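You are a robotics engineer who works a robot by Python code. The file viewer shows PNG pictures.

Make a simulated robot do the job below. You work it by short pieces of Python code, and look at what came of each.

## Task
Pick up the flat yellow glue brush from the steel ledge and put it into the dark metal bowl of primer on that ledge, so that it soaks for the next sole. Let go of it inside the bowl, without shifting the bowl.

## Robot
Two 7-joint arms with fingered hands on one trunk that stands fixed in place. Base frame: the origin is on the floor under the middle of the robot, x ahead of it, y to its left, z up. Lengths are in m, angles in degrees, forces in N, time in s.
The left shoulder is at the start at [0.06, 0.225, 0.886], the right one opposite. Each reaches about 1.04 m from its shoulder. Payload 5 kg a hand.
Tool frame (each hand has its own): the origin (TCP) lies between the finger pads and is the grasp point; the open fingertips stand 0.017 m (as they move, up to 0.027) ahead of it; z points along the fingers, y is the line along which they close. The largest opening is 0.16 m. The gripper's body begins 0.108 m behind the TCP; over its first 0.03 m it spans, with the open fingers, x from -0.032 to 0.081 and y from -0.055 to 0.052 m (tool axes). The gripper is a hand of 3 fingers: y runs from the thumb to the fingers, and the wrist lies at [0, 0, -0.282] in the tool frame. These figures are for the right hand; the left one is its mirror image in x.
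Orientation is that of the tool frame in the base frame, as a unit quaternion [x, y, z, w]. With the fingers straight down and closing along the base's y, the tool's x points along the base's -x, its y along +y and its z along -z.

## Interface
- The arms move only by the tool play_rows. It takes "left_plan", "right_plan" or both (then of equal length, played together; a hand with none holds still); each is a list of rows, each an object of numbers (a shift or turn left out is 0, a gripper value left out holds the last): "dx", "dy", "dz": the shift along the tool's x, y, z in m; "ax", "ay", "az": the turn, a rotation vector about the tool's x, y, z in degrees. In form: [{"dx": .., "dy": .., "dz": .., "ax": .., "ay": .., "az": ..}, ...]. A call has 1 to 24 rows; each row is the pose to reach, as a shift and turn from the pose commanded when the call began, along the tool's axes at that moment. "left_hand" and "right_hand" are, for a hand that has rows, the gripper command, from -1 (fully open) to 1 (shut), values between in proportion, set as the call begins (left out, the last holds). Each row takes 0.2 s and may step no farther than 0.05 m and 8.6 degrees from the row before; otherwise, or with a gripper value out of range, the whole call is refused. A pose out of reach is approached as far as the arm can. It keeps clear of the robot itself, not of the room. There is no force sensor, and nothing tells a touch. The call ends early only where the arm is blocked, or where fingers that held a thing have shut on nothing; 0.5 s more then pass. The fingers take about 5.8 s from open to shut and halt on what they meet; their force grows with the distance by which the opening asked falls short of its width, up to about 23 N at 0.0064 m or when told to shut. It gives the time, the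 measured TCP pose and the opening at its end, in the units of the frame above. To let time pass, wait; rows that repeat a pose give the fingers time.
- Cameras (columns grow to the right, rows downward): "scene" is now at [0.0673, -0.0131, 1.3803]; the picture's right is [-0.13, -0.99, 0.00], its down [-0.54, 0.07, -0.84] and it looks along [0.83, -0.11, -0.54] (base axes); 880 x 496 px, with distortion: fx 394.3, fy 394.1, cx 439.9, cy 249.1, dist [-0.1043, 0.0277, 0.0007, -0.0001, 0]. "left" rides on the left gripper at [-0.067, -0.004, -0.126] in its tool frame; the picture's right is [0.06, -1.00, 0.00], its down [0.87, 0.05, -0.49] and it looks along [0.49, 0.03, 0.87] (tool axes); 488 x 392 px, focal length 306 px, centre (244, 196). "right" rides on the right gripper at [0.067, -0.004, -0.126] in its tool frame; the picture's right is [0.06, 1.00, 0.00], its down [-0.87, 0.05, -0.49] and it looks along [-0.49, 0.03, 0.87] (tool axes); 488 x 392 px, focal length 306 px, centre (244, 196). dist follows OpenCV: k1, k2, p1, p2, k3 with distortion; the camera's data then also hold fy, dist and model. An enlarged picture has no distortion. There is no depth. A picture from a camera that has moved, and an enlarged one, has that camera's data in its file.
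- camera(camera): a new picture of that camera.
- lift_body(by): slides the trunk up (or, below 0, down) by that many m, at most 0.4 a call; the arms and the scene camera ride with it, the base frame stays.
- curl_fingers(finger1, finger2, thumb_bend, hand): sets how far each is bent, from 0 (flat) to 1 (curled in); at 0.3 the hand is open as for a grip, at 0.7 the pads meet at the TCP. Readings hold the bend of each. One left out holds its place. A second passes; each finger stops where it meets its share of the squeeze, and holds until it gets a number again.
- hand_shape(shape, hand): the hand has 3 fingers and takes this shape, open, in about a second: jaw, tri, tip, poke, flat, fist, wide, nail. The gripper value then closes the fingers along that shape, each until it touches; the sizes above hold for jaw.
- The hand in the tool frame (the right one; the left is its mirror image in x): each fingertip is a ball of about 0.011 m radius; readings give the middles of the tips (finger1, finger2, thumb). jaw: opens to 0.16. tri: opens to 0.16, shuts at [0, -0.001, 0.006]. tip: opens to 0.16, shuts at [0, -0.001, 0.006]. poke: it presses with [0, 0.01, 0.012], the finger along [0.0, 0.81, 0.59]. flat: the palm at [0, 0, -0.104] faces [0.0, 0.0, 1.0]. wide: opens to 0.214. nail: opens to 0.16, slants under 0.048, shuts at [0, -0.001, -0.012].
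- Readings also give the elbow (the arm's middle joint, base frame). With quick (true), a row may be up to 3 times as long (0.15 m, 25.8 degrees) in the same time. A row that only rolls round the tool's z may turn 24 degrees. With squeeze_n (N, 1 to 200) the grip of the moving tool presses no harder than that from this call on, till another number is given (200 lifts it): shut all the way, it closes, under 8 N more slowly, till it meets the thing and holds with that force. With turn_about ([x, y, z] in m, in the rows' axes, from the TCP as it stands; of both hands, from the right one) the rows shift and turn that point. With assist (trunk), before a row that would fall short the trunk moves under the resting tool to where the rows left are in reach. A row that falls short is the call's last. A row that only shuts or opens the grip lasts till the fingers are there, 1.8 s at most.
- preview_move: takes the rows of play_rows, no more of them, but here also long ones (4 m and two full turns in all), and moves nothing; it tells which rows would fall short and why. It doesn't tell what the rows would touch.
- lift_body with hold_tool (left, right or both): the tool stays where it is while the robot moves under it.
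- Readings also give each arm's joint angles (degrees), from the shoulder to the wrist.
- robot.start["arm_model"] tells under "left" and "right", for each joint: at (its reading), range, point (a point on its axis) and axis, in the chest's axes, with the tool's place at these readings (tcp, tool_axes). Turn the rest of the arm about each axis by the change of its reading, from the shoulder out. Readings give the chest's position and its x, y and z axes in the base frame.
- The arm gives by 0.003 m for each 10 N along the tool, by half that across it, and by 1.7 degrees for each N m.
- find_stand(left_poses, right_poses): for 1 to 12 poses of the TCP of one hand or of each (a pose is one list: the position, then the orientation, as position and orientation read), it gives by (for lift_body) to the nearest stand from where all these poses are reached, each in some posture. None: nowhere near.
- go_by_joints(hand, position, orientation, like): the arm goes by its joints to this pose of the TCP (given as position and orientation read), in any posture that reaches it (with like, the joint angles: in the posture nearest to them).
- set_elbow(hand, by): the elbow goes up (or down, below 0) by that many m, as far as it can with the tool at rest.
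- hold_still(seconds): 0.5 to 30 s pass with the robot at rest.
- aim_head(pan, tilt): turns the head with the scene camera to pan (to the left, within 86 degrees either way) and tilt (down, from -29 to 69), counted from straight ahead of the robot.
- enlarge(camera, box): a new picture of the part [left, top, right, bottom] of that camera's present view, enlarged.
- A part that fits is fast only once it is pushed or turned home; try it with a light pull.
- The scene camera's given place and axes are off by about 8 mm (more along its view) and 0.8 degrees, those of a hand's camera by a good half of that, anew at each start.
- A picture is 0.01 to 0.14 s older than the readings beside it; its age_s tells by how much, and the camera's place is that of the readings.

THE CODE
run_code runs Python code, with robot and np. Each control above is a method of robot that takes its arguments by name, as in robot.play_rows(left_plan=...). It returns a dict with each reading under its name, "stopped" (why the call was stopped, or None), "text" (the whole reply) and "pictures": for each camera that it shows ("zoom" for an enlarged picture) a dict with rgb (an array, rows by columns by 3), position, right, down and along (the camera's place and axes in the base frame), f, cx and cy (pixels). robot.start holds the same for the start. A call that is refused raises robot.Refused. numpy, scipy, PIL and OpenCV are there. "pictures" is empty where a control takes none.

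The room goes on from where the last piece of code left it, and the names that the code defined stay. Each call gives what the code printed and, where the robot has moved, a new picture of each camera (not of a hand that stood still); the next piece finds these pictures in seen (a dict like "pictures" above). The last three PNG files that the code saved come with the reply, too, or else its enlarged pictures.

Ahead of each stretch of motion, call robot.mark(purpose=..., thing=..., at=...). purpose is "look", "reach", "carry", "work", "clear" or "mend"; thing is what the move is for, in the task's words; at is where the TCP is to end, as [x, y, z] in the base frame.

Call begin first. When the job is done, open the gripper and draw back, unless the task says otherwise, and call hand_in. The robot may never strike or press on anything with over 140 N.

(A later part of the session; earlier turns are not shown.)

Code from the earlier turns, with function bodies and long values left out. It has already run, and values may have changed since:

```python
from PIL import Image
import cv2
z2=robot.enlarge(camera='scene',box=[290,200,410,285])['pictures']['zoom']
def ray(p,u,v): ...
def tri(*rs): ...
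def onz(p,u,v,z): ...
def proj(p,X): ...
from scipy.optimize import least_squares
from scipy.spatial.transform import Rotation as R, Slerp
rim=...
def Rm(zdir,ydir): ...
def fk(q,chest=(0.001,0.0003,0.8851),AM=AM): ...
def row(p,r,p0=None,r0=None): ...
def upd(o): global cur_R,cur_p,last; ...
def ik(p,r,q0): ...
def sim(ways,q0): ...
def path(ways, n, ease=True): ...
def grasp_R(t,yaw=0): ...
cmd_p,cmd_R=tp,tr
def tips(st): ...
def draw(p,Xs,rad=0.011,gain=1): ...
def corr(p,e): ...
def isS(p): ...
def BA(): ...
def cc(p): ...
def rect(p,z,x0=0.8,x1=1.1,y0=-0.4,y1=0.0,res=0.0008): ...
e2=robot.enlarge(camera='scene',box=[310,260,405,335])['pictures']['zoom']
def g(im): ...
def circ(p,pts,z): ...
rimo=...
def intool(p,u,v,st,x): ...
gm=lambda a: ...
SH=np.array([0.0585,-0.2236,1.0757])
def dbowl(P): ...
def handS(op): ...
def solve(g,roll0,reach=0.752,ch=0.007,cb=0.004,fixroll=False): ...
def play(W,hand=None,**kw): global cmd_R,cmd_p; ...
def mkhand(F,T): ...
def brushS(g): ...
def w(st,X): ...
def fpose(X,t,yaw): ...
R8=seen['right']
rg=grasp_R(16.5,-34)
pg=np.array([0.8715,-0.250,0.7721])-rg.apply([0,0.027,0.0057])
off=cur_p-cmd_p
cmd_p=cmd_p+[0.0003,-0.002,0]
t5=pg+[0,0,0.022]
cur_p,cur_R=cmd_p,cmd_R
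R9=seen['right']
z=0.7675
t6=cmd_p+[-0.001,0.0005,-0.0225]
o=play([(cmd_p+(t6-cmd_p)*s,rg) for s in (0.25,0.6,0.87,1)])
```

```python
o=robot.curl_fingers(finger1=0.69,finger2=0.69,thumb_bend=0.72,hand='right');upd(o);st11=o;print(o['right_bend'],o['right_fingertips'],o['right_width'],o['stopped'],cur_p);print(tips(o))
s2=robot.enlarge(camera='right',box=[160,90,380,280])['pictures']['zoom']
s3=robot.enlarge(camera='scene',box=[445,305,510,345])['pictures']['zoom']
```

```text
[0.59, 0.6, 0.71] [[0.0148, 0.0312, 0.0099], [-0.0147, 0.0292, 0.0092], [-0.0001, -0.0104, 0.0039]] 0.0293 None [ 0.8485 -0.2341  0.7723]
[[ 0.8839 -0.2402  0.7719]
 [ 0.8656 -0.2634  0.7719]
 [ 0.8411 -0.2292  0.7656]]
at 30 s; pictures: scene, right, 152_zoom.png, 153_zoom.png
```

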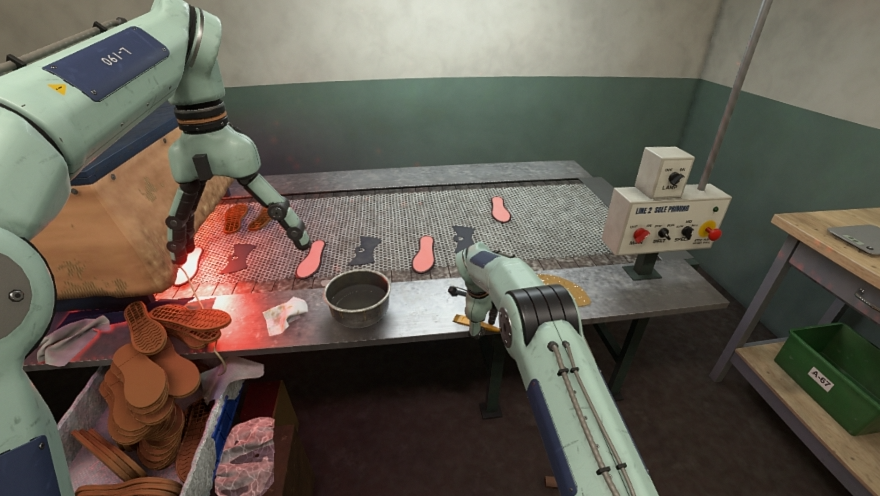

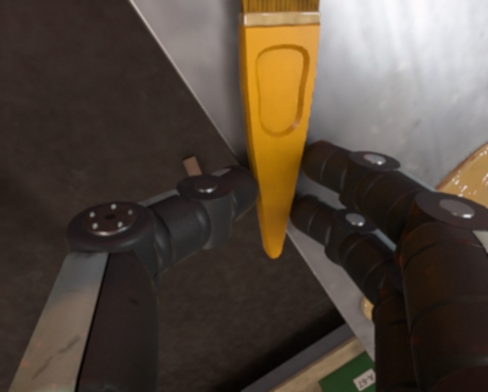

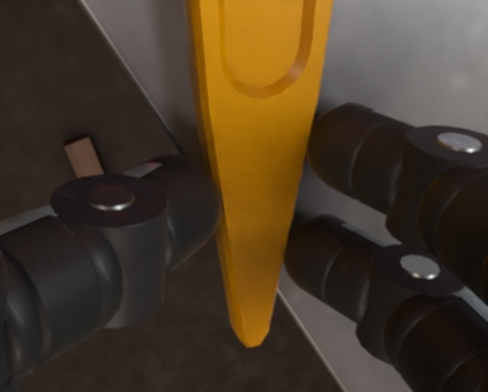

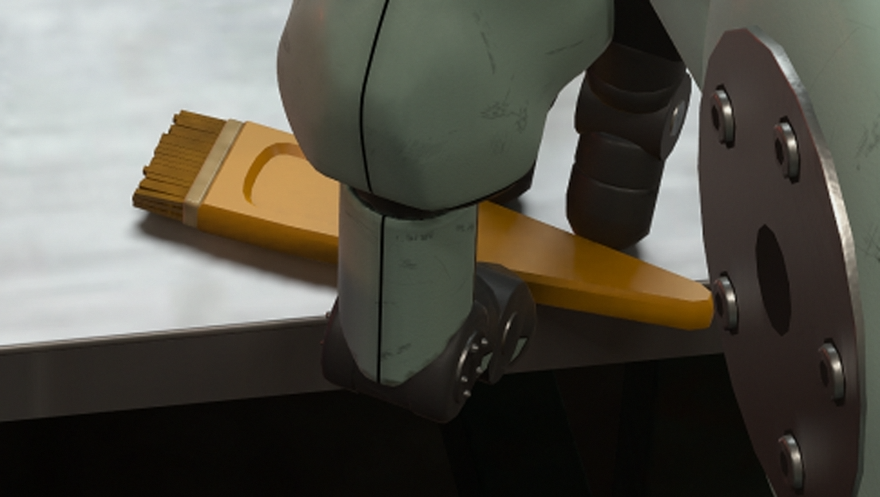

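```python
robot.mark(purpose='carry',thing='flat yellow glue brush',at=[0.975,0.113,0.84])
b=cmd_p.copy()
o=play([(b+[0,0,d],rg) for d in (0.0008,0.0014,0.002,0.003,0.006,0.011,0.017)]);st12=o;print(tips(o))
s2=robot.enlarge(camera='right',box=[160,90,380,280])['pictures']['zoom']
s3=robot.enlarge(camera='scene',box=[445,300,510,340])['pictures']['zoom']
```

```text
every row is in reach
right fingertips at the last pose, as now bent (base frame): [[0.883, -0.239, 0.786], [0.864, -0.262, 0.786], [0.841, -0.228, 0.78]]
clock: 32.4
right_position: [0.8485, -0.2337, 0.7875]
right_orientation: [0.874, 0.464, 0.069, 0.127]
right_width: 0.0286
right_shape: fingers
right_bend: [0.58, 0.59, 0.72]
right_fingertips: [[0.0154, 0.0335, 0.0104], [-0.0155, 0.0298, 0.0099], [-0.0001, -0.0073, 0.0021]]
right_joint angles: [-10.4, 71.4, -22.1, 48.0, -27.4, 58.6, 27.8]
right_elbow: [0.4497, -0.2027, 1.1838]
right joints allow a turn about the tool's z of: [180.0, -210.0]
chest position: [-0.0013, 0.001, 1.0756] 
stopped: None
err [0.0008 0.0004 0.0011] [-0.1194  0.1371  0.0929]
[[ 0.8862 -0.2406  0.7872]
 [ 0.8658 -0.2641  0.7865]
 [ 0.8432 -0.2302  0.7834]]
at 32 s; pictures: scene, right, 157_zoom.png, 158_zoom.png
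```

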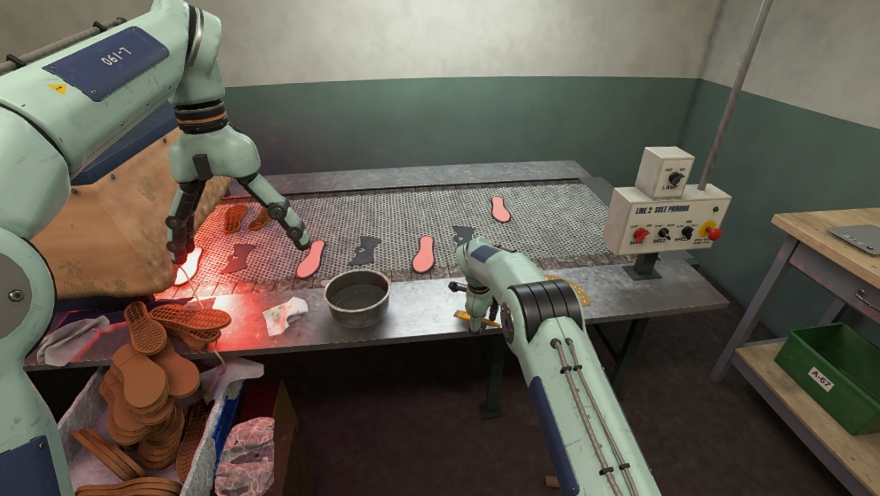

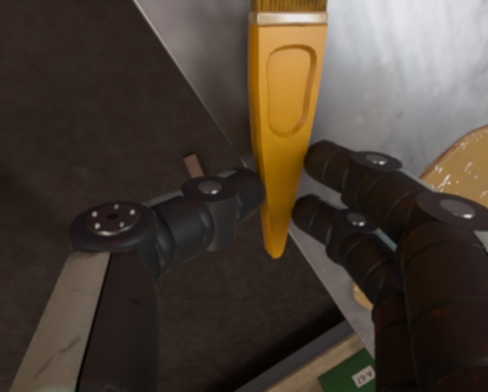

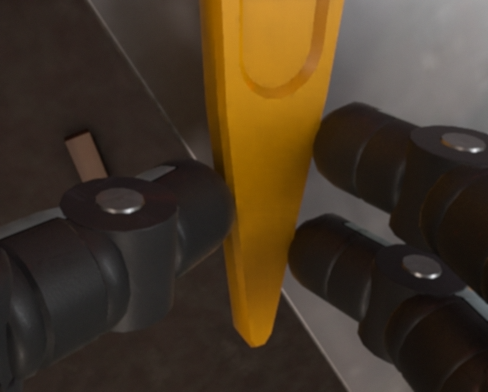

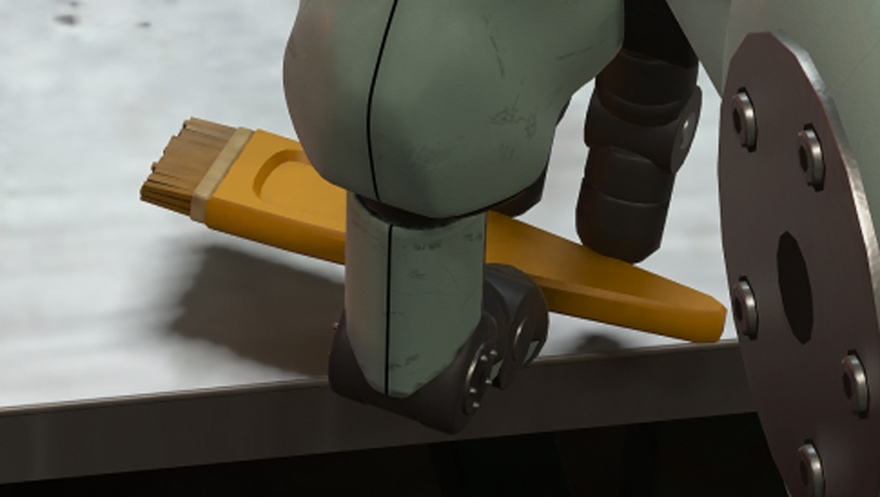

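```python
R12=seen['right']
s4=robot.enlarge(camera='right',box=[225,0,345,95])['pictures']['zoom']
def tl(st,X): return R.from_quat(st['right_orientation']).inv().apply(X-np.array(st['right_position']))
Q={}
for n,L in {'nF':[(R12,259,27),(s3,209,201)],'fF':[(R12,327,26),(s3,258,131)],'tip':[(s2,259,345),(s3,723,310)],'nFb':[(R12,249,24),(s3,206,226)]}.items():
    X,e=tri(*[ray(cc(p),u,v) for p,u,v in L]);Q[n]=tl(st12,X);print(n,X,np.round(e,4),Q[n])
for n,uv,x in [('th dip',(210,187),.014),('th pip',(112,215),.017),('f1 dip',(377,158),.0276),('f1 pip',(456,207),.029)]:
    print(n,intool(R12,*uv,st12,x))
```

```text
nF [ 0.8837 -0.1725  0.7863] [0.0001 0.0001] [ 0.0704 -0.0053 -0.0001]
fF [ 0.9102 -0.1885  0.7821] [0.0004 0.0004] [0.072  0.0232 0.0127]
tip [ 0.837  -0.2833  0.7827] [0.0004 0.0004] [-0.0475  0.0162  0.0097]
nFb [ 0.8826 -0.1713  0.7795] [0.0004 0.0004] [ 0.0707 -0.0088  0.0059]
th dip [ 0.014  -0.0207 -0.0231]
th pip [ 0.017 -0.048 -0.051]
f1 dip [ 0.0276  0.045  -0.0159]
f1 pip [ 0.029   0.0526 -0.0552]
at 32 s; pictures: 160_zoom.png
```

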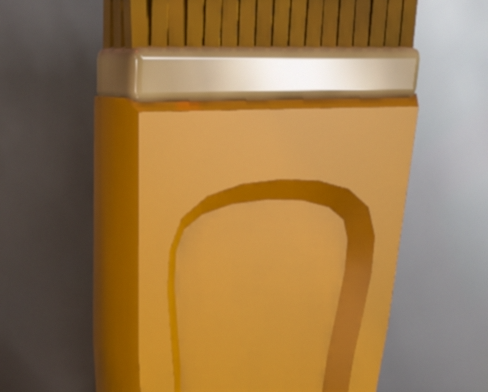

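```python
BC=np.array([0.9755,0.1125])
prof=np.array([[0,0.7605],[0.070,0.7605],[0.082,0.769],[0.0875,0.784],[0.091,0.837]])
HS=np.vstack([mkhand([(.032,.010),(.045,-.015),(.053,-.055)],[(-.007,.002),(-.023,-.02),(-.048,-.051)]),mkhand([(.041,.007),(.055,-.016),(.060,-.056)],[(-.02,.005),(-.036,-.016),(-.056,-.052)])])
def brushS(g=None):
    Sx=[];o=np.array([0.088,0.006,0.010]);a=np.array([-0.998,0.06,0.028]);b=np.array([0.05,0.912,0.41])
    for s,w_ in [(0.002,.014),(0.02,.0135),(0.04,.013),(0.06,.011),(0.09,.007),(0.11,.004),(0.131,0)]:
        for k in(-1,1): Sx.append(o+a*s+k*w_*b)
    return np.c_[Sx,np.full(len(Sx),0.0045)]
BS=brushS()
def chk(p,r):
    Hw=p+r.apply(HS[:,:3]);Bw=p+r.apply(BS[:,:3]);dh=dbowl(Hw)-HS[:,3]
    return dict(reach=np.linalg.norm(p+r.apply([0,0,-.282])-SH).round(4).item(),hand=dh.min().round(4).item(),brush=(dbowl(Bw)-BS[:,3]).min().round(4).item(),hz=(Hw[:,2]-HS[:,3]).min().round(4).item(),bz=(Bw[:,2]-BS[:,3]).min().round(4).item())
for ch in (0.008,0.012):
  for roll in (-10,-5,0,5,10,15):
    p,r,c,com,a,b=solve(0.088,roll,reach=0.748,ch=ch,cb=0.005,fixroll=True)
    print(ch,roll,p,'tilt',round(np.degrees(np.arccos(-r.apply([0,0,1])[2]))),'az',round(np.degrees(np.arctan2(*r.apply([0,0,1])[[1,0]]))),'bristle',p+r.apply([.088,.006,.01]),'end',p+r.apply([-.047,.014,.014]),chk(p,r))
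```

```text
0.008 -10 [0.9656 0.0847 0.8511] tilt 55 az 38 bristle [0.9274 0.0641 0.7736] end [0.9878 0.119  0.8815] {'reach': 0.748, 'hand': 0.008, 'brush': 0.005, 'hz': 0.8225, 'bz': 0.767}
0.008 -5 [0.9601 0.0909 0.8484] tilt 54 az 39 bristle [0.9161 0.076  0.7727] end [0.9857 0.1227 0.8789] {'reach': 0.748, 'hand': 0.008, 'brush': 0.005, 'hz': 0.8225, 'bz': 0.767}
0.008 0 [0.9592 0.1023 0.8463] tilt 53 az 37 bristle [0.9112 0.0934 0.7722] end [0.9885 0.1309 0.8767] {'reach': 0.748, 'hand': 0.008, 'brush': 0.005, 'hz': 0.8221, 'bz': 0.767}
0.008 5 [0.9658 0.1219 0.8477] tilt 62 az 41 bristle [0.9233 0.1258 0.7698] end [0.9921 0.145  0.8847] {'reach': 0.748, 'hand': 0.008, 'brush': 0.005, 'hz': 0.8274, 'bz': 0.767}
0.008 10 [0.9672 0.1236 0.8443] tilt 58 az 36 bristle [0.9194 0.1316 0.7699] end [0.9989 0.1438 0.8787] {'reach': 0.748, 'hand': 0.008, 'brush': 0.005, 'hz': 0.8241, 'bz': 0.767}
0.008 15 [0.9702 0.1242 0.8425] tilt 56 az 29 bristle [0.921  0.1383 0.7699] end [1.0055 0.1403 0.8755] {'reach': 0.748, 'hand': 0.008, 'brush': 0.005, 'hz': 0.8219, 'bz': 0.767}
0.012 -10 [0.9738 0.0811 0.8513] tilt 54 az 32 bristle [0.9353 0.0592 0.7744] end [0.998  0.1154 0.8803] {'reach': 0.748, 'hand': 0.012, 'brush': 0.005, 'hz': 0.8211, 'bz': 0.767}
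0.012 -5 [0.9675 0.0927 0.8495] tilt 54 az 34 bristle [0.9246 0.0775 0.7733] end [0.9941 0.1241 0.8796] {'reach': 0.748, 'hand': 0.012, 'brush': 0.005, 'hz': 0.8222, 'bz': 0.767}
0.012 0 [0.966  0.1024 0.8477] tilt 53 az 32 bristle [0.9194 0.0936 0.7727] end [0.996  0.1305 0.8779] {'reach': 0.748, 'hand': 0.012, 'brush': 0.005, 'hz': 0.8221, 'bz': 0.767}
0.012 5 [0.9756 0.1249 0.8502] tilt 66 az 38 bristle [0.9387 0.1314 0.7697] end [1.0002 0.1465 0.8893] {'reach': 0.748, 'hand': 0.012, 'brush': 0.005, 'hz': 0.8223, 'bz': 0.767}
0.012 10 [0.977  0.1253 0.847 ] tilt 62 az 33 bristle [0.9343 0.1354 0.7698] end [1.0072 0.1443 0.8834] {'reach': 0.748, 'hand': 0.012, 'brush': 0.005, 'hz': 0.8269, 'bz': 0.767}
0.012 15 [0.9786 0.1267 0.8454] tilt 60 az 29 bristle [0.9341 0.143  0.7703] end [1.0118 0.1417 0.8811] {'reach': 0.748, 'hand': 0.012, 'brush': 0.005, 'hz': 0.8249, 'bz': 0.767}
at 32 s; pictures: none, as the robot has not moved
```

```python
def bR(az,t,roll):
    u_=np.array([np.cos(np.radians(az)),np.sin(np.radians(az)),0]);return Rm(u_*np.sin(np.radians(t))+[0,0,-np.cos(np.radians(t))],[-u_[1],u_[0],0])*R.from_euler('z',roll,degrees=True)
best=[]
for az in (22,28):
  for t in (54,56,58):
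    for roll in (4,8,12,16):
        r=bR(az,t,roll);zz=0.7665-(r.apply(BS[:,:3])[:,2]-BS[:,3]).min()
        for x in np.arange(0.96,0.99,0.003):
            for y in np.arange(0.095,0.125,0.003):
                p=np.array([x,y,zz]);c=chk(p,r)
                if c['reach']<=0.749 and c['brush']>0.004: best.append((c['hand'],az,t,roll,p,c))
best.sort(key=lambda b:-b[0])
for t in (54,56,58):
    for b in [b for b in best if b[2]==t][:3]: print(b,b[4]+bR(*b[1:4]).apply([.088,.006,.01]))
```

```text
(0.0162, 22, 54, 4, array([0.975 , 0.104 , 0.8492]), {'reach': 0.7479, 'hand': 0.0162, 'brush': 0.0045, 'hz': 0.822, 'bz': 0.7665}) [0.9303 0.099  0.7726]
(0.0155, 22, 54, 4, array([0.975 , 0.107 , 0.8492]), {'reach': 0.7488, 'hand': 0.0155, 'brush': 0.0045, 'hz': 0.822, 'bz': 0.7665}) [0.9303 0.102  0.7726]
(0.0149, 22, 54, 4, array([0.975 , 0.101 , 0.8492]), {'reach': 0.7469, 'hand': 0.0149, 'brush': 0.0045, 'hz': 0.822, 'bz': 0.7665}) [0.9303 0.096  0.7726]
(0.0167, 22, 56, 4, array([0.978 , 0.107 , 0.8504]), {'reach': 0.7466, 'hand': 0.0167, 'brush': 0.0045, 'hz': 0.8233, 'bz': 0.7665}) [0.9358 0.103  0.7724]
(0.0163, 22, 56, 4, array([0.981 , 0.104 , 0.8504]), {'reach': 0.7485, 'hand': 0.0163, 'brush': 0.0045, 'hz': 0.8233, 'bz': 0.7665}) [0.9388 0.1    0.7724]
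(0.016, 22, 56, 4, array([0.978 , 0.104 , 0.8504]), {'reach': 0.7457, 'hand': 0.016, 'brush': 0.0045, 'hz': 0.8233, 'bz': 0.7665}) [0.9358 0.1    0.7724]
(0.0185, 22, 58, 4, array([0.984 , 0.11  , 0.8516]), {'reach': 0.7486, 'hand': 0.0185, 'brush': 0.0045, 'hz': 0.8245, 'bz': 0.7665}) [0.9444 0.1071 0.7722]
(0.0171, 22, 58, 4, array([0.984 , 0.107 , 0.8516]), {'reach': 0.7476, 'hand': 0.0171, 'brush': 0.0045, 'hz': 0.8245, 'bz': 0.7665}) [0.9444 0.1041 0.7722]
(0.0169, 22, 58, 4, array([0.981 , 0.11  , 0.8516]), {'reach': 0.7458, 'hand': 0.0169, 'brush': 0.0045, 'hz': 0.8245, 'bz': 0.7665}) [0.9414 0.1071 0.7722]
at 32 s; pictures: none, as the robot has not moved
```

```python
pb=np.array([0.974,0.105,0.849]);rb=bR(22,54,4)
pa=pb+[-0.004,-0.006,0.10]
from math import comb
Ps=[cmd_p.copy(),np.array([0.92,-0.22,0.82]),np.array([0.91,-0.08,0.975]),pa]
r_start=cmd_R
# lean and roll are blended apart, so the fingers keep pointing ahead and down
z0,z1_=r_start.apply([0,0,1]),rb.apply([0,0,1])
ax=np.cross(z0,z1_);ang=np.arccos(z0@z1_);ax/=np.linalg.norm(ax)
rl=((R.from_rotvec(ax*ang)*r_start).inv()*rb).as_rotvec()[2];print(np.degrees([ang,rl]))
def carry(s): return sum(comb(3,k)*s**k*(1-s)**(3-k)*Ps[k] for k in range(4)),R.from_rotvec(ax*ang*s)*r_start*R.from_rotvec([0,0,rl*s])
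for s in np.linspace(0,1,11): print(round(s,1),carry(s)[0],chk(*carry(s)))
ez=lambda s:0.6*s+0.4*(3*s*s-2*s**3)
allc=[chk(*carry(s)) for s in np.linspace(0,1,41)]
assert min(min(c['hand'],c['brush']) for c in allc)>0.015 and min(min(c['hz'],c['bz']) for c in allc)>0.766
robot.mark(purpose='carry',thing='flat yellow glue brush',at=list(pb))
o=play([carry(0.36*ez(i/9)) for i in range(1,10)]);st13=o
s5=robot.enlarge(camera='right',box=[160,90,380,280])['pictures']['zoom']
s6=robot.enlarge(camera='right',box=[225,0,345,95])['pictures']['zoom']
Image.fromarray(np.vstack([np.hstack([s4['rgb'],s6['rgb']]),np.hstack([s2['rgb'],s5['rgb']])])).save('a.png')
```

```text
[  46.206  -135.2678]
0.0 [ 0.8477 -0.2341  0.7864] {'reach': 0.7239, 'hand': 0.1877, 'brush': 0.191, 'hz': 0.7622, 'bz': 0.7719}
0.1 [ 0.8671 -0.2262  0.7998] {'reach': 0.7245, 'hand': 0.1868, 'brush': 0.1726, 'hz': 0.7752, 'bz': 0.7861}
0.2 [ 0.8824 -0.2112  0.8187] {'reach': 0.7222, 'hand': 0.188, 'brush': 0.1473, 'hz': 0.7936, 'bz': 0.804}
0.3 [ 0.8947 -0.1898  0.8413] {'reach': 0.7181, 'hand': 0.1717, 'brush': 0.1216, 'hz': 0.8157, 'bz': 0.8233}
0.4 [ 0.9047 -0.1623  0.8656] {'reach': 0.7134, 'hand': 0.1422, 'brush': 0.0993, 'hz': 0.8399, 'bz': 0.8409}
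0.5 [ 0.9135 -0.1294  0.89  ] {'reach': 0.7094, 'hand': 0.1142, 'brush': 0.0812, 'hz': 0.8643, 'bz': 0.8567}
0.6 [ 0.9219 -0.0915  0.9127] {'reach': 0.7073, 'hand': 0.093, 'brush': 0.0665, 'hz': 0.8873, 'bz': 0.8694}
0.7 [ 0.9308 -0.0492  0.9317] {'reach': 0.7081, 'hand': 0.0804, 'brush': 0.0533, 'hz': 0.9075, 'bz': 0.8782}
0.8 [ 0.9412 -0.003   0.9453] {'reach': 0.713, 'hand': 0.0838, 'brush': 0.0411, 'hz': 0.923, 'bz': 0.8818}
0.9 [0.9539 0.0466 0.9517] {'reach': 0.7232, 'hand': 0.0885, 'brush': 0.0352, 'hz': 0.9295, 'bz': 0.8776}
1.0 [0.97  0.099 0.949] {'reach': 0.7401, 'hand': 0.0969, 'brush': 0.043, 'hz': 0.9218, 'bz': 0.8663}
Traceback (most recent call last):
  File "code40", line 15, in <module>
    assert min(min(c['hand'],c['brush']) for c in allc)>0.015 and min(min(c['hz'],c['bz']) for c in allc)>0.766
           ^^^^^^^^^^^^^^^^^^^^^^^^^^^^^^^^^^^^^^^^^^^^^^^^^^^^^^^^^^^^^^^^^^^^^^^^^^^^^^^^^^^^^^^^^^^^^^^^^^^^
AssertionError
at 32 s; pictures: none, as the robot has not moved
```

```python
robot.mark(purpose='carry',thing='flat yellow glue brush',at=list(pb))
o=play([carry(0.36*ez(i/9)) for i in range(1,10)]);st13=o
s5=robot.enlarge(camera='right',box=[160,90,380,280])['pictures']['zoom']
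s6=robot.enlarge(camera='right',box=[225,0,345,95])['pictures']['zoom']
Image.fromarray(np.vstack([np.hstack([s4['rgb'],s6['rgb']]),np.hstack([s2['rgb'],s5['rgb']])])).save('a.png')
```

```text
every row is in reach
right fingertips at the last pose, as now bent (base frame): [[0.929, -0.149, 0.86], [0.935, -0.178, 0.862], [0.896, -0.175, 0.851]]
clock: 34.7
right_position: [0.9005, -0.1735, 0.8558]
right_orientation: [0.58, 0.78, 0.145, 0.187]
right_width: 0.0286
right_shape: fingers
right_bend: [0.58, 0.59, 0.72]
right_fingertips: [[0.0154, 0.0335, 0.0104], [-0.0155, 0.0298, 0.0099], [-0.0001, -0.0073, 0.0021]]
right_joint angles: [-7.8, 65.2, -7.9, 51.8, -32.7, 44.9, -13.6]
right_elbow: [0.438, -0.2294, 1.2177]
right joints allow a turn about the tool's z of: [230.0, -170.0]
chest position: [-0.0012, 0.001, 1.0756] 
stopped: None
err [-0.0004  0.0005  0.    ] [-0.0289 -0.148   0.2062]
at 35 s; pictures: scene, right, a.png
```

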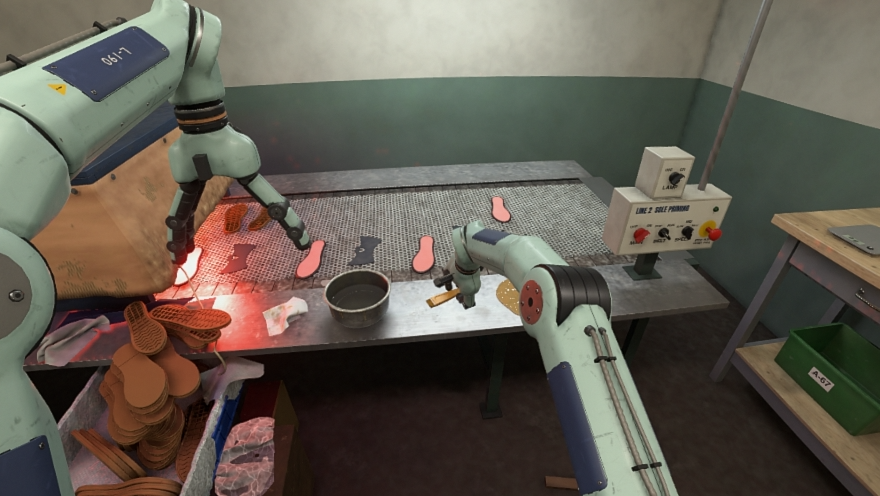

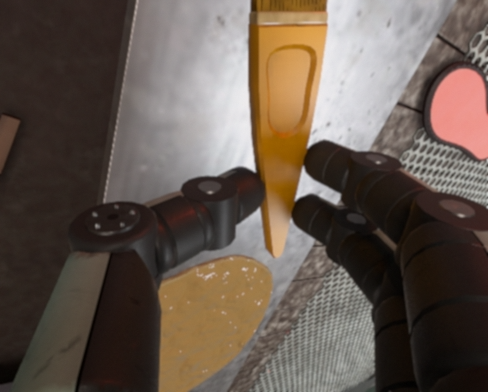

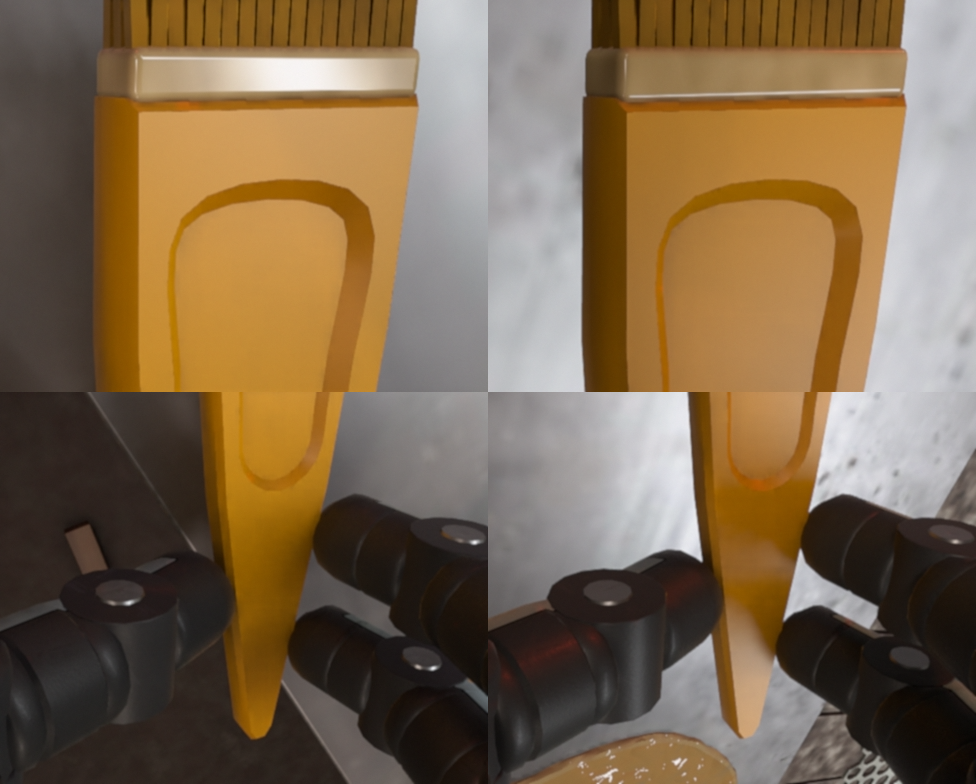

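```python
robot.mark(purpose='carry',thing='flat yellow glue brush',at=list(pb))
o=play([carry(0.36+0.64*ez(i/16)) for i in range(1,17)]);st14=o
u1=robot.enlarge(camera='scene',box=[295,210,445,340])['pictures']['zoom']
u2=robot.enlarge(camera='scene',box=[310,260,405,335])['pictures']['zoom']
```

```text
every row is in reach
right fingertips at the last pose, as now bent (base frame): [[0.958, 0.132, 0.933], [0.976, 0.134, 0.957], [0.974, 0.094, 0.948]]
clock: 38.3
right_position: [0.9702, 0.097, 0.9499]
right_orientation: [-0.137, 0.88, 0.102, 0.442]
right_width: 0.0286
right_shape: fingers
right_bend: [0.58, 0.59, 0.72]
right_fingertips: [[0.0154, 0.0335, 0.0104], [-0.0155, 0.0298, 0.0099], [-0.0001, -0.0073, 0.0021]]
right_joint angles: [-15.6, 76.0, 10.2, 37.9, -51.0, 25.8, -74.9]
right_elbow: [0.4434, -0.1373, 1.1724]
right joints allow a turn about the tool's z of: [300.0, -100.0]
chest position: [-0.0013, 0.0011, 1.0757] 
stopped: None
err [ 0.0002 -0.002   0.0009] [0.1275 0.008  0.2377]
at 38 s; pictures: scene, right, 168_zoom.png, 169_zoom.png
```

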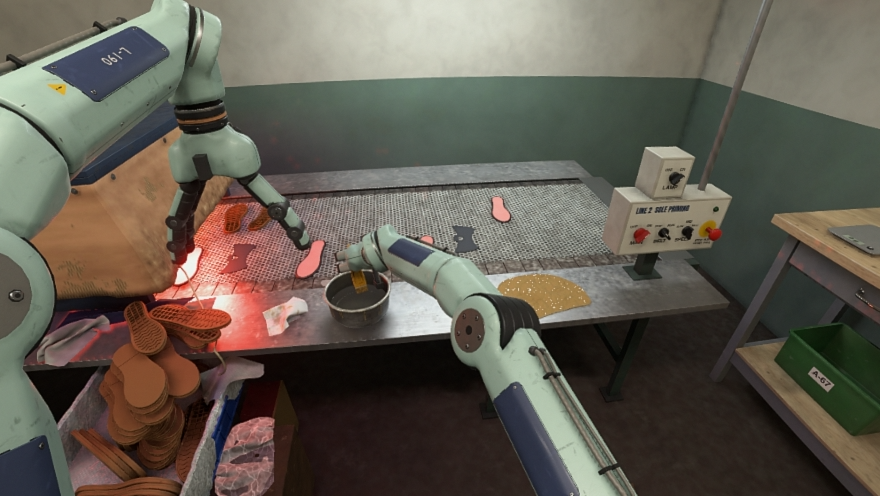

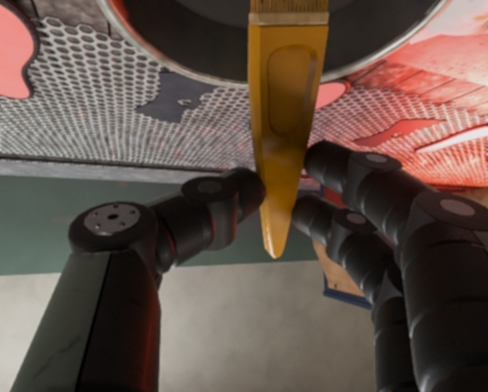

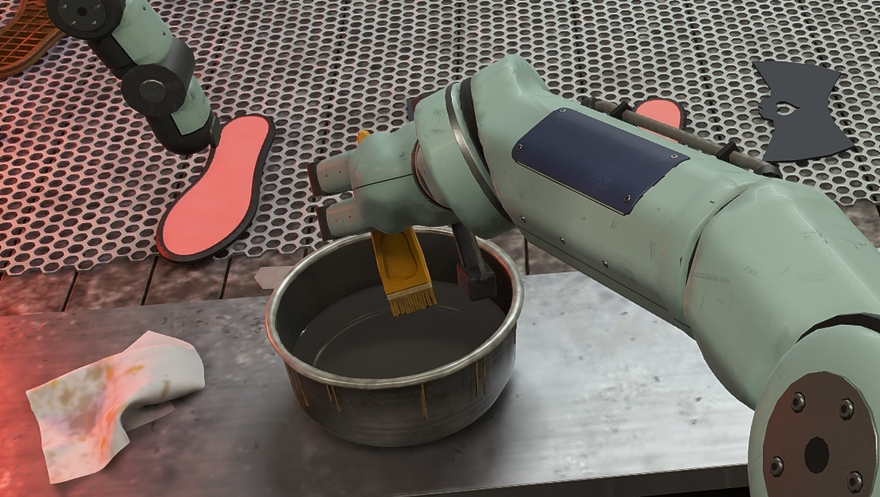

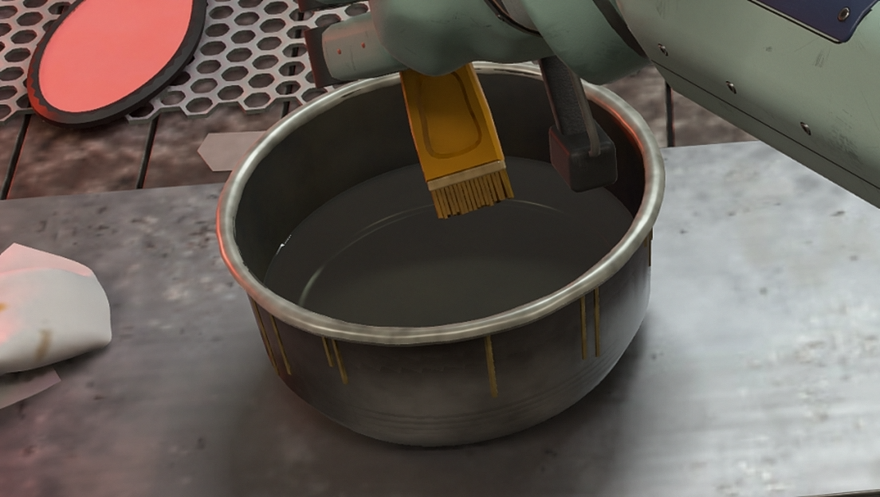

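```python
R14=seen['right']
v1=robot.enlarge(camera='right',box=[85,0,255,110])['pictures']['zoom']
v2=robot.enlarge(camera='right',box=[305,0,475,110])['pictures']['zoom']
pts=[(98,2),(125,35),(165,66),(205,82),(245,88),(330,82),(370,65),(410,40),(448,3)]
def res(x):
    out=[]
    for p,pp in((R14,pts),(e2,rimo),(z2,rim)):
        out+=[np.linalg.norm(onz(cc(p),u,v,x[2])[:2]-x[:2])-x[3] for u,v in pp]
    return out
s=least_squares(res,[0.975,0.112,0.84,0.099]);print(s.x,np.round(s.fun,4))
for z in (0.83,0.838,0.845):print(z,circ(R14,pts,z))
print('bristle tip predicted',proj(cc(u2),w(st14,[.088,.006,.01])),'nF',proj(cc(u2),w(st14,Q['nF'])),'cam',proj(cc(u2),w(st14,[0.069,-0.004,-0.133])), 0.02*u2['f']/1.02)
camc=pb+rb.apply([0.069,-0.004,-0.133]);print(camc,dbowl(camc[None]))
for s_ in np.linspace(0,1,6): print(chk(pa+(pb-pa)*s_,rb))
```

```text
[0.9723 0.1122 0.8424 0.0988] [-0.001  -0.0013  0.0012  0.0026  0.0016  0.0055  0.0011 -0.0016 -0.0041
 -0.002  -0.0016 -0.0005  0.0005 -0.0008 -0.0006 -0.0007 -0.0012 -0.001
  0.0005  0.0017  0.0015  0.0004 -0.0015 -0.0015 -0.0008 -0.0009  0.0009
  0.0006  0.0003 -0.0018 -0.0016  0.0007 -0.0003  0.0007  0.0023  0.0024
  0.0001]
0.83 [0.9921 0.1214 0.1057]
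0.838 [0.983  0.1166 0.0996]
0.845 [0.9751 0.1124 0.0942]
bristle tip predicted [476.8471 200.7174] nF [499.0016 153.0923] cam [573.6931 141.9768] 50.38039215686275
[0.8363 0.0502 0.8713] [0.0618]
{'reach': 0.7401, 'hand': 0.0969, 'brush': 0.043, 'hz': 0.9218, 'bz': 0.8663}
{'reach': 0.7404, 'hand': 0.0787, 'brush': 0.032, 'hz': 0.9018, 'bz': 0.8463}
{'reach': 0.7413, 'hand': 0.0608, 'brush': 0.0291, 'hz': 0.8818, 'bz': 0.8263}
{'reach': 0.7428, 'hand': 0.044, 'brush': 0.0295, 'hz': 0.8618, 'bz': 0.8063}
{'reach': 0.7448, 'hand': 0.0296, 'brush': 0.0243, 'hz': 0.8418, 'bz': 0.7863}
{'reach': 0.7473, 'hand': 0.0153, 'brush': 0.0043, 'hz': 0.8218, 'bz': 0.7663}
at 38 s; pictures: 171_zoom.png, 172_zoom.png
```

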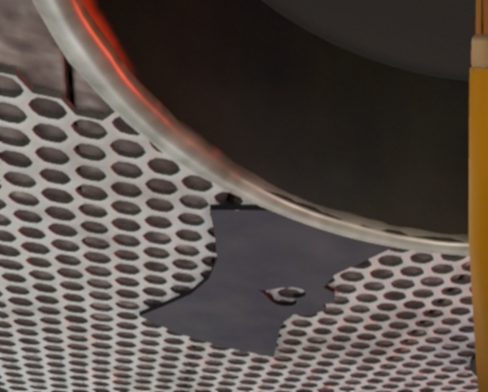

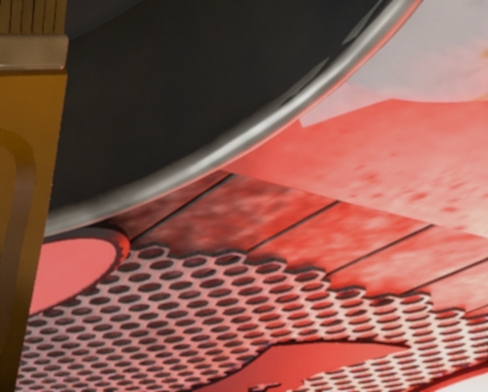

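```python
pf=pb+[0,0.002,0.0005]
robot.mark(purpose='carry',thing='flat yellow glue brush',at=list(pf))
b=cmd_p.copy()
o=play([(b+(pf-b)*s,rb) for s in (0.08,0.22,0.38,0.54,0.69,0.81,0.9,0.96,1)]);st15=o
u3=robot.enlarge(camera='scene',box=[310,260,405,335])['pictures']['zoom']
```

```text
every row is in reach
right fingertips at the last pose, as now bent (base frame): [[0.962, 0.14, 0.834], [0.98, 0.142, 0.858], [0.978, 0.102, 0.848]]
clock: 40.4
right_position: [0.975, 0.1084, 0.8481]
right_orientation: [-0.137, 0.88, 0.103, 0.443]
right_width: 0.0286
right_shape: fingers
right_bend: [0.58, 0.59, 0.72]
right_fingertips: [[0.0154, 0.0335, 0.0104], [-0.0155, 0.0298, 0.0099], [-0.0001, -0.0073, 0.0021]]
right_joint angles: [-14.5, 86.4, 8.7, 31.6, -50.7, 19.9, -72.2]
right_elbow: [0.4469, -0.1206, 1.101]
right joints allow a turn about the tool's z of: [290.0, -100.0]
chest position: [-0.0012, 0.0011, 1.0757] 
stopped: None
err [ 0.001   0.0014 -0.0014] [ 0.0426 -0.1088  0.2766]
at 40 s; pictures: scene, right, 175_zoom.png
```

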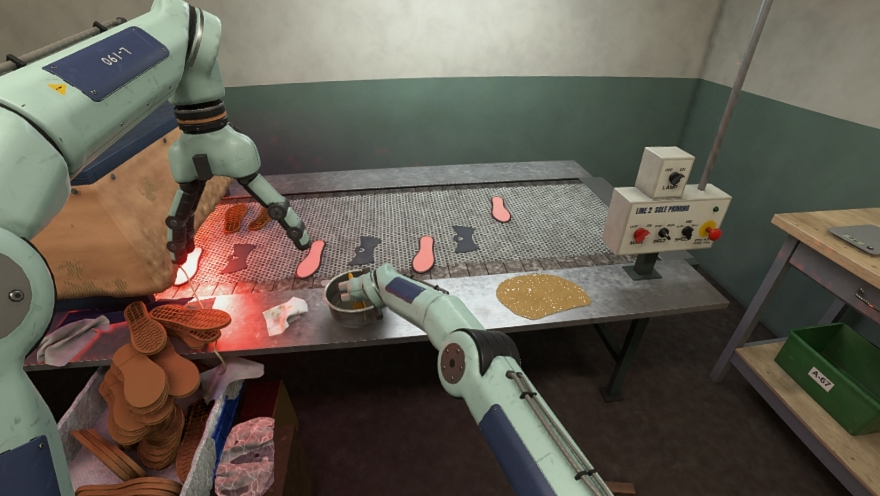

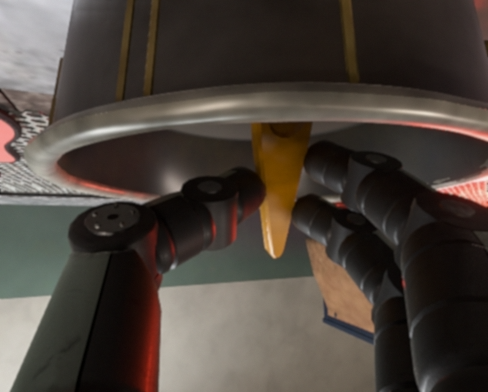

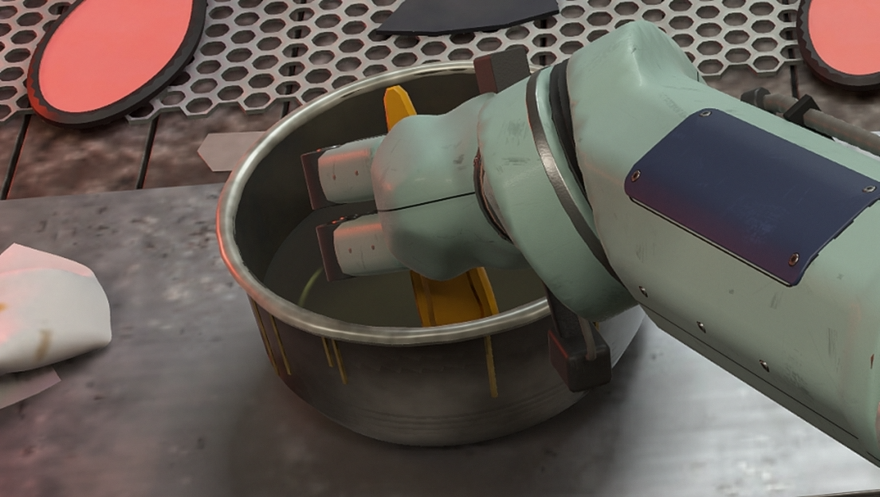

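```python
robot.mark(purpose='clear',thing='flat yellow glue brush',at=list(pf))
o=robot.curl_fingers(finger1=0.55,finger2=0.55,thumb_bend=0.655,hand='right');upd(o);st16=o;print(o['right_bend'],o['right_fingertips'],o['stopped'],cur_p)
u4=robot.enlarge(camera='scene',box=[310,260,405,335])['pictures']['zoom']
```

```text
[0.53, 0.54, 0.65] [[0.0151, 0.0429, 0.0091], [-0.0144, 0.0408, 0.0066], [0.0, -0.0227, 0.0045]] None [0.9751 0.1084 0.8486]
at 42 s; pictures: scene, right, 178_zoom.png
```

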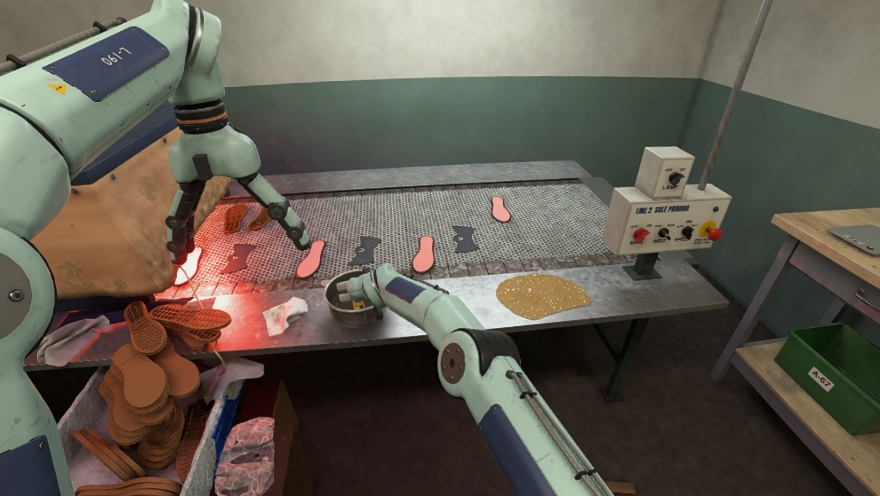

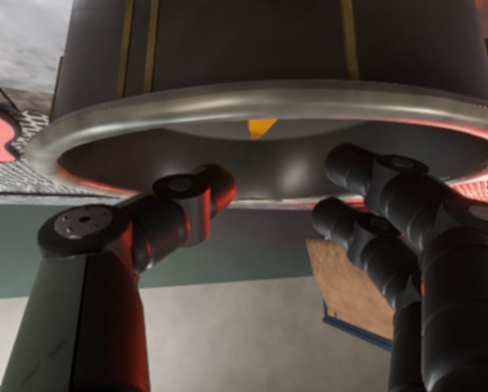

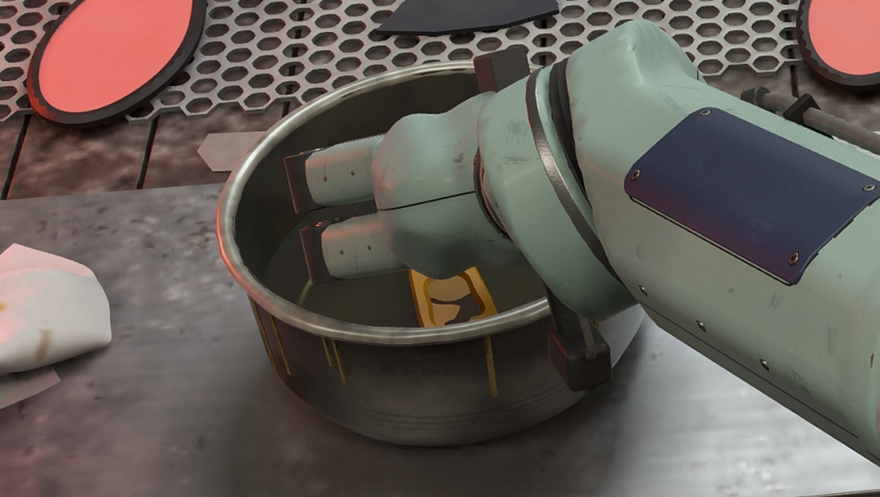

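```python
pe=np.array([0.83,-0.10,1.03])
robot.mark(purpose='clear',thing='dark metal bowl of primer',at=list(pe))
b=cmd_p.copy();d=np.array([-0.022,-0.008,0.085])
print([chk(b+d*s,rb)['hand'] for s in (0,.1,.3,.6,1)])
o=play([(b+d*s,rb) for s in (0.12,0.38,0.7,1)])
cur_p,cur_R=cmd_p,cmd_R
o=play(path(([cmd_p+[-0.04,-0.03,0.07],pe],bR(10,45,0)),12),hand=-1)
u5=robot.enlarge(camera='scene',box=[310,260,405,335])['pictures']['zoom']
u6=robot.enlarge(camera='scene',box=[335,280,385,315])['pictures']['zoom']
A=cv2.cvtColor(e2['rgb'],cv2.COLOR_RGB2GRAY).astype('f4')[300:450,240:660];B=cv2.cvtColor(u5['rgb'],cv2.COLOR_RGB2GRAY).astype('f4')[300:450,240:660]
print('bowl shift px',cv2.phaseCorrelate(A,B))
```

```text
[0.0152, 0.0202, 0.03, 0.0489, 0.0775]
every row is in reach
right fingertips at the last pose, as now bent (base frame): [[0.935, 0.141, 0.92], [0.952, 0.143, 0.945], [0.963, 0.081, 0.931]]
clock: 43.0
right_position: [0.9542, 0.1011, 0.933]
right_orientation: [-0.137, 0.88, 0.103, 0.443]
right_width: 0.0493
right_shape: fingers
right_bend: [0.55, 0.55, 0.65]
right_fingertips: [[0.0144, 0.0398, 0.006], [-0.0155, 0.0401, 0.006], [0.0, -0.0227, 0.0045]]
right_joint angles: [-17.6, 73.0, 3.6, 46.8, -51.0, 18.6, -64.7]
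right_elbow: [0.4352, -0.138, 1.195]
right joints allow a turn about the tool's z of: [310.0, -110.0]
chest position: [-0.0012, 0.0011, 1.0756] 
stopped: None
err [ 0.0022  0.0021 -0.0015] [ 0.0426 -0.1088  0.2766]
every row is in reach
right fingertips at the last pose, as now bent (base frame): [[0.817, -0.061, 1.015], [0.838, -0.057, 1.036], [0.837, -0.12, 1.027]]
clock: 45.8
right_position: [0.8282, -0.0994, 1.0309]
right_orientation: [-0.082, 0.92, 0.033, 0.382]
right_width: 0.1599
right_shape: nail
right_bend: [0.3, 0.3, 0.3]
right_fingertips: [[0.0157, 0.0914, 0.0071], [-0.0144, 0.0913, 0.0062], [0.0001, -0.0931, 0.0045]]
right_joint angles: [-17.0, 38.4, -5.3, 87.7, -55.2, 20.7, -56.1]
right_elbow: [0.3285, -0.2474, 1.3744]
right joints allow a turn about the tool's z of: [330.0, -120.0]
chest position: [-0.0005, 0.0, 1.0741] 
stopped: None
err [-0.0018  0.0006  0.0009] [-0.0216 -0.0885 -0.1777]
bowl shift px ((-0.717082854241113, -1.5011117996427714), 0.7302844028708375)
at 46 s; pictures: scene, right, 184_zoom.png, 185_zoom.png
```

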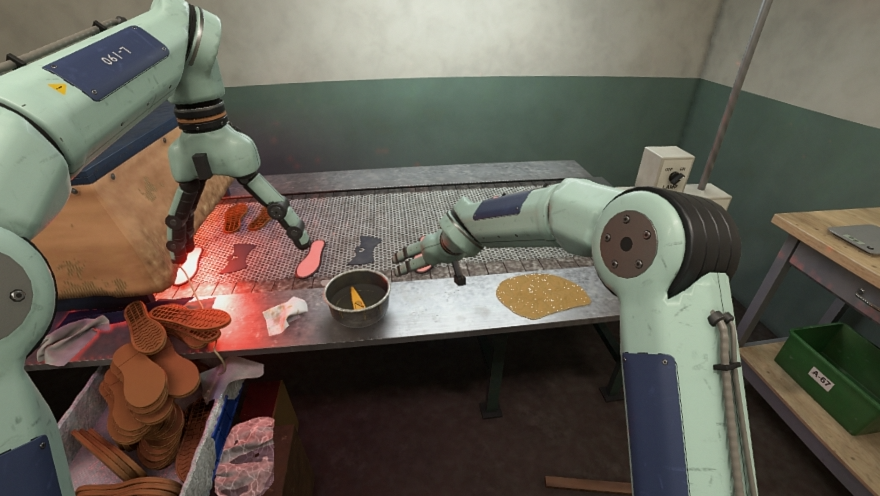

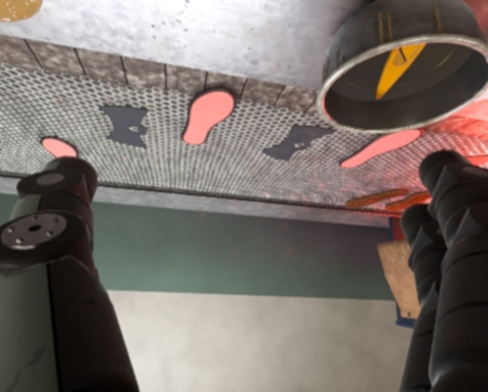

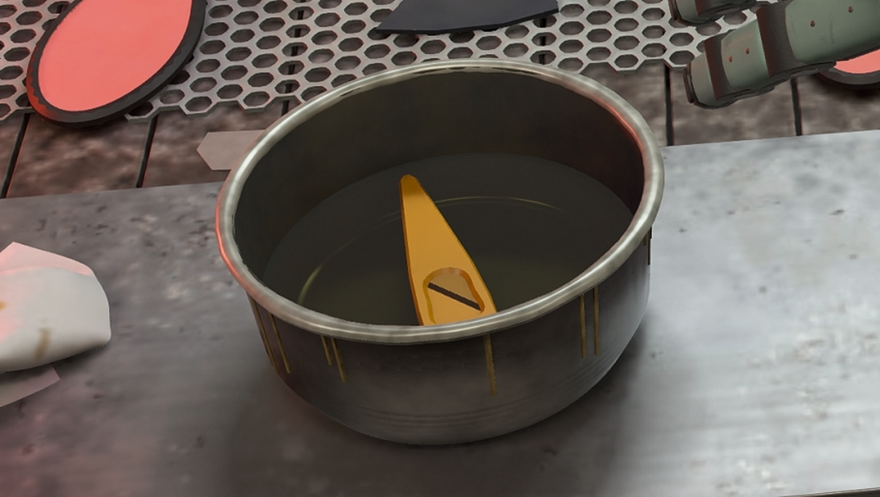

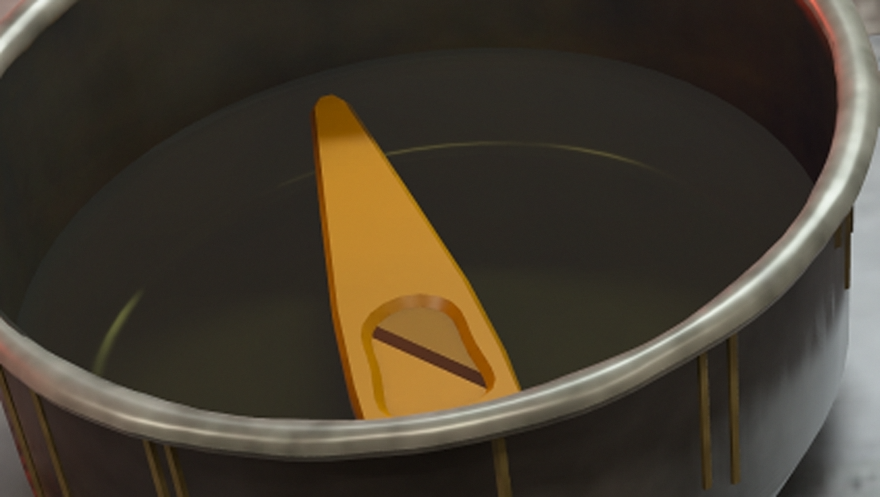

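Request:
hand_in()

```text
Handed in.
```

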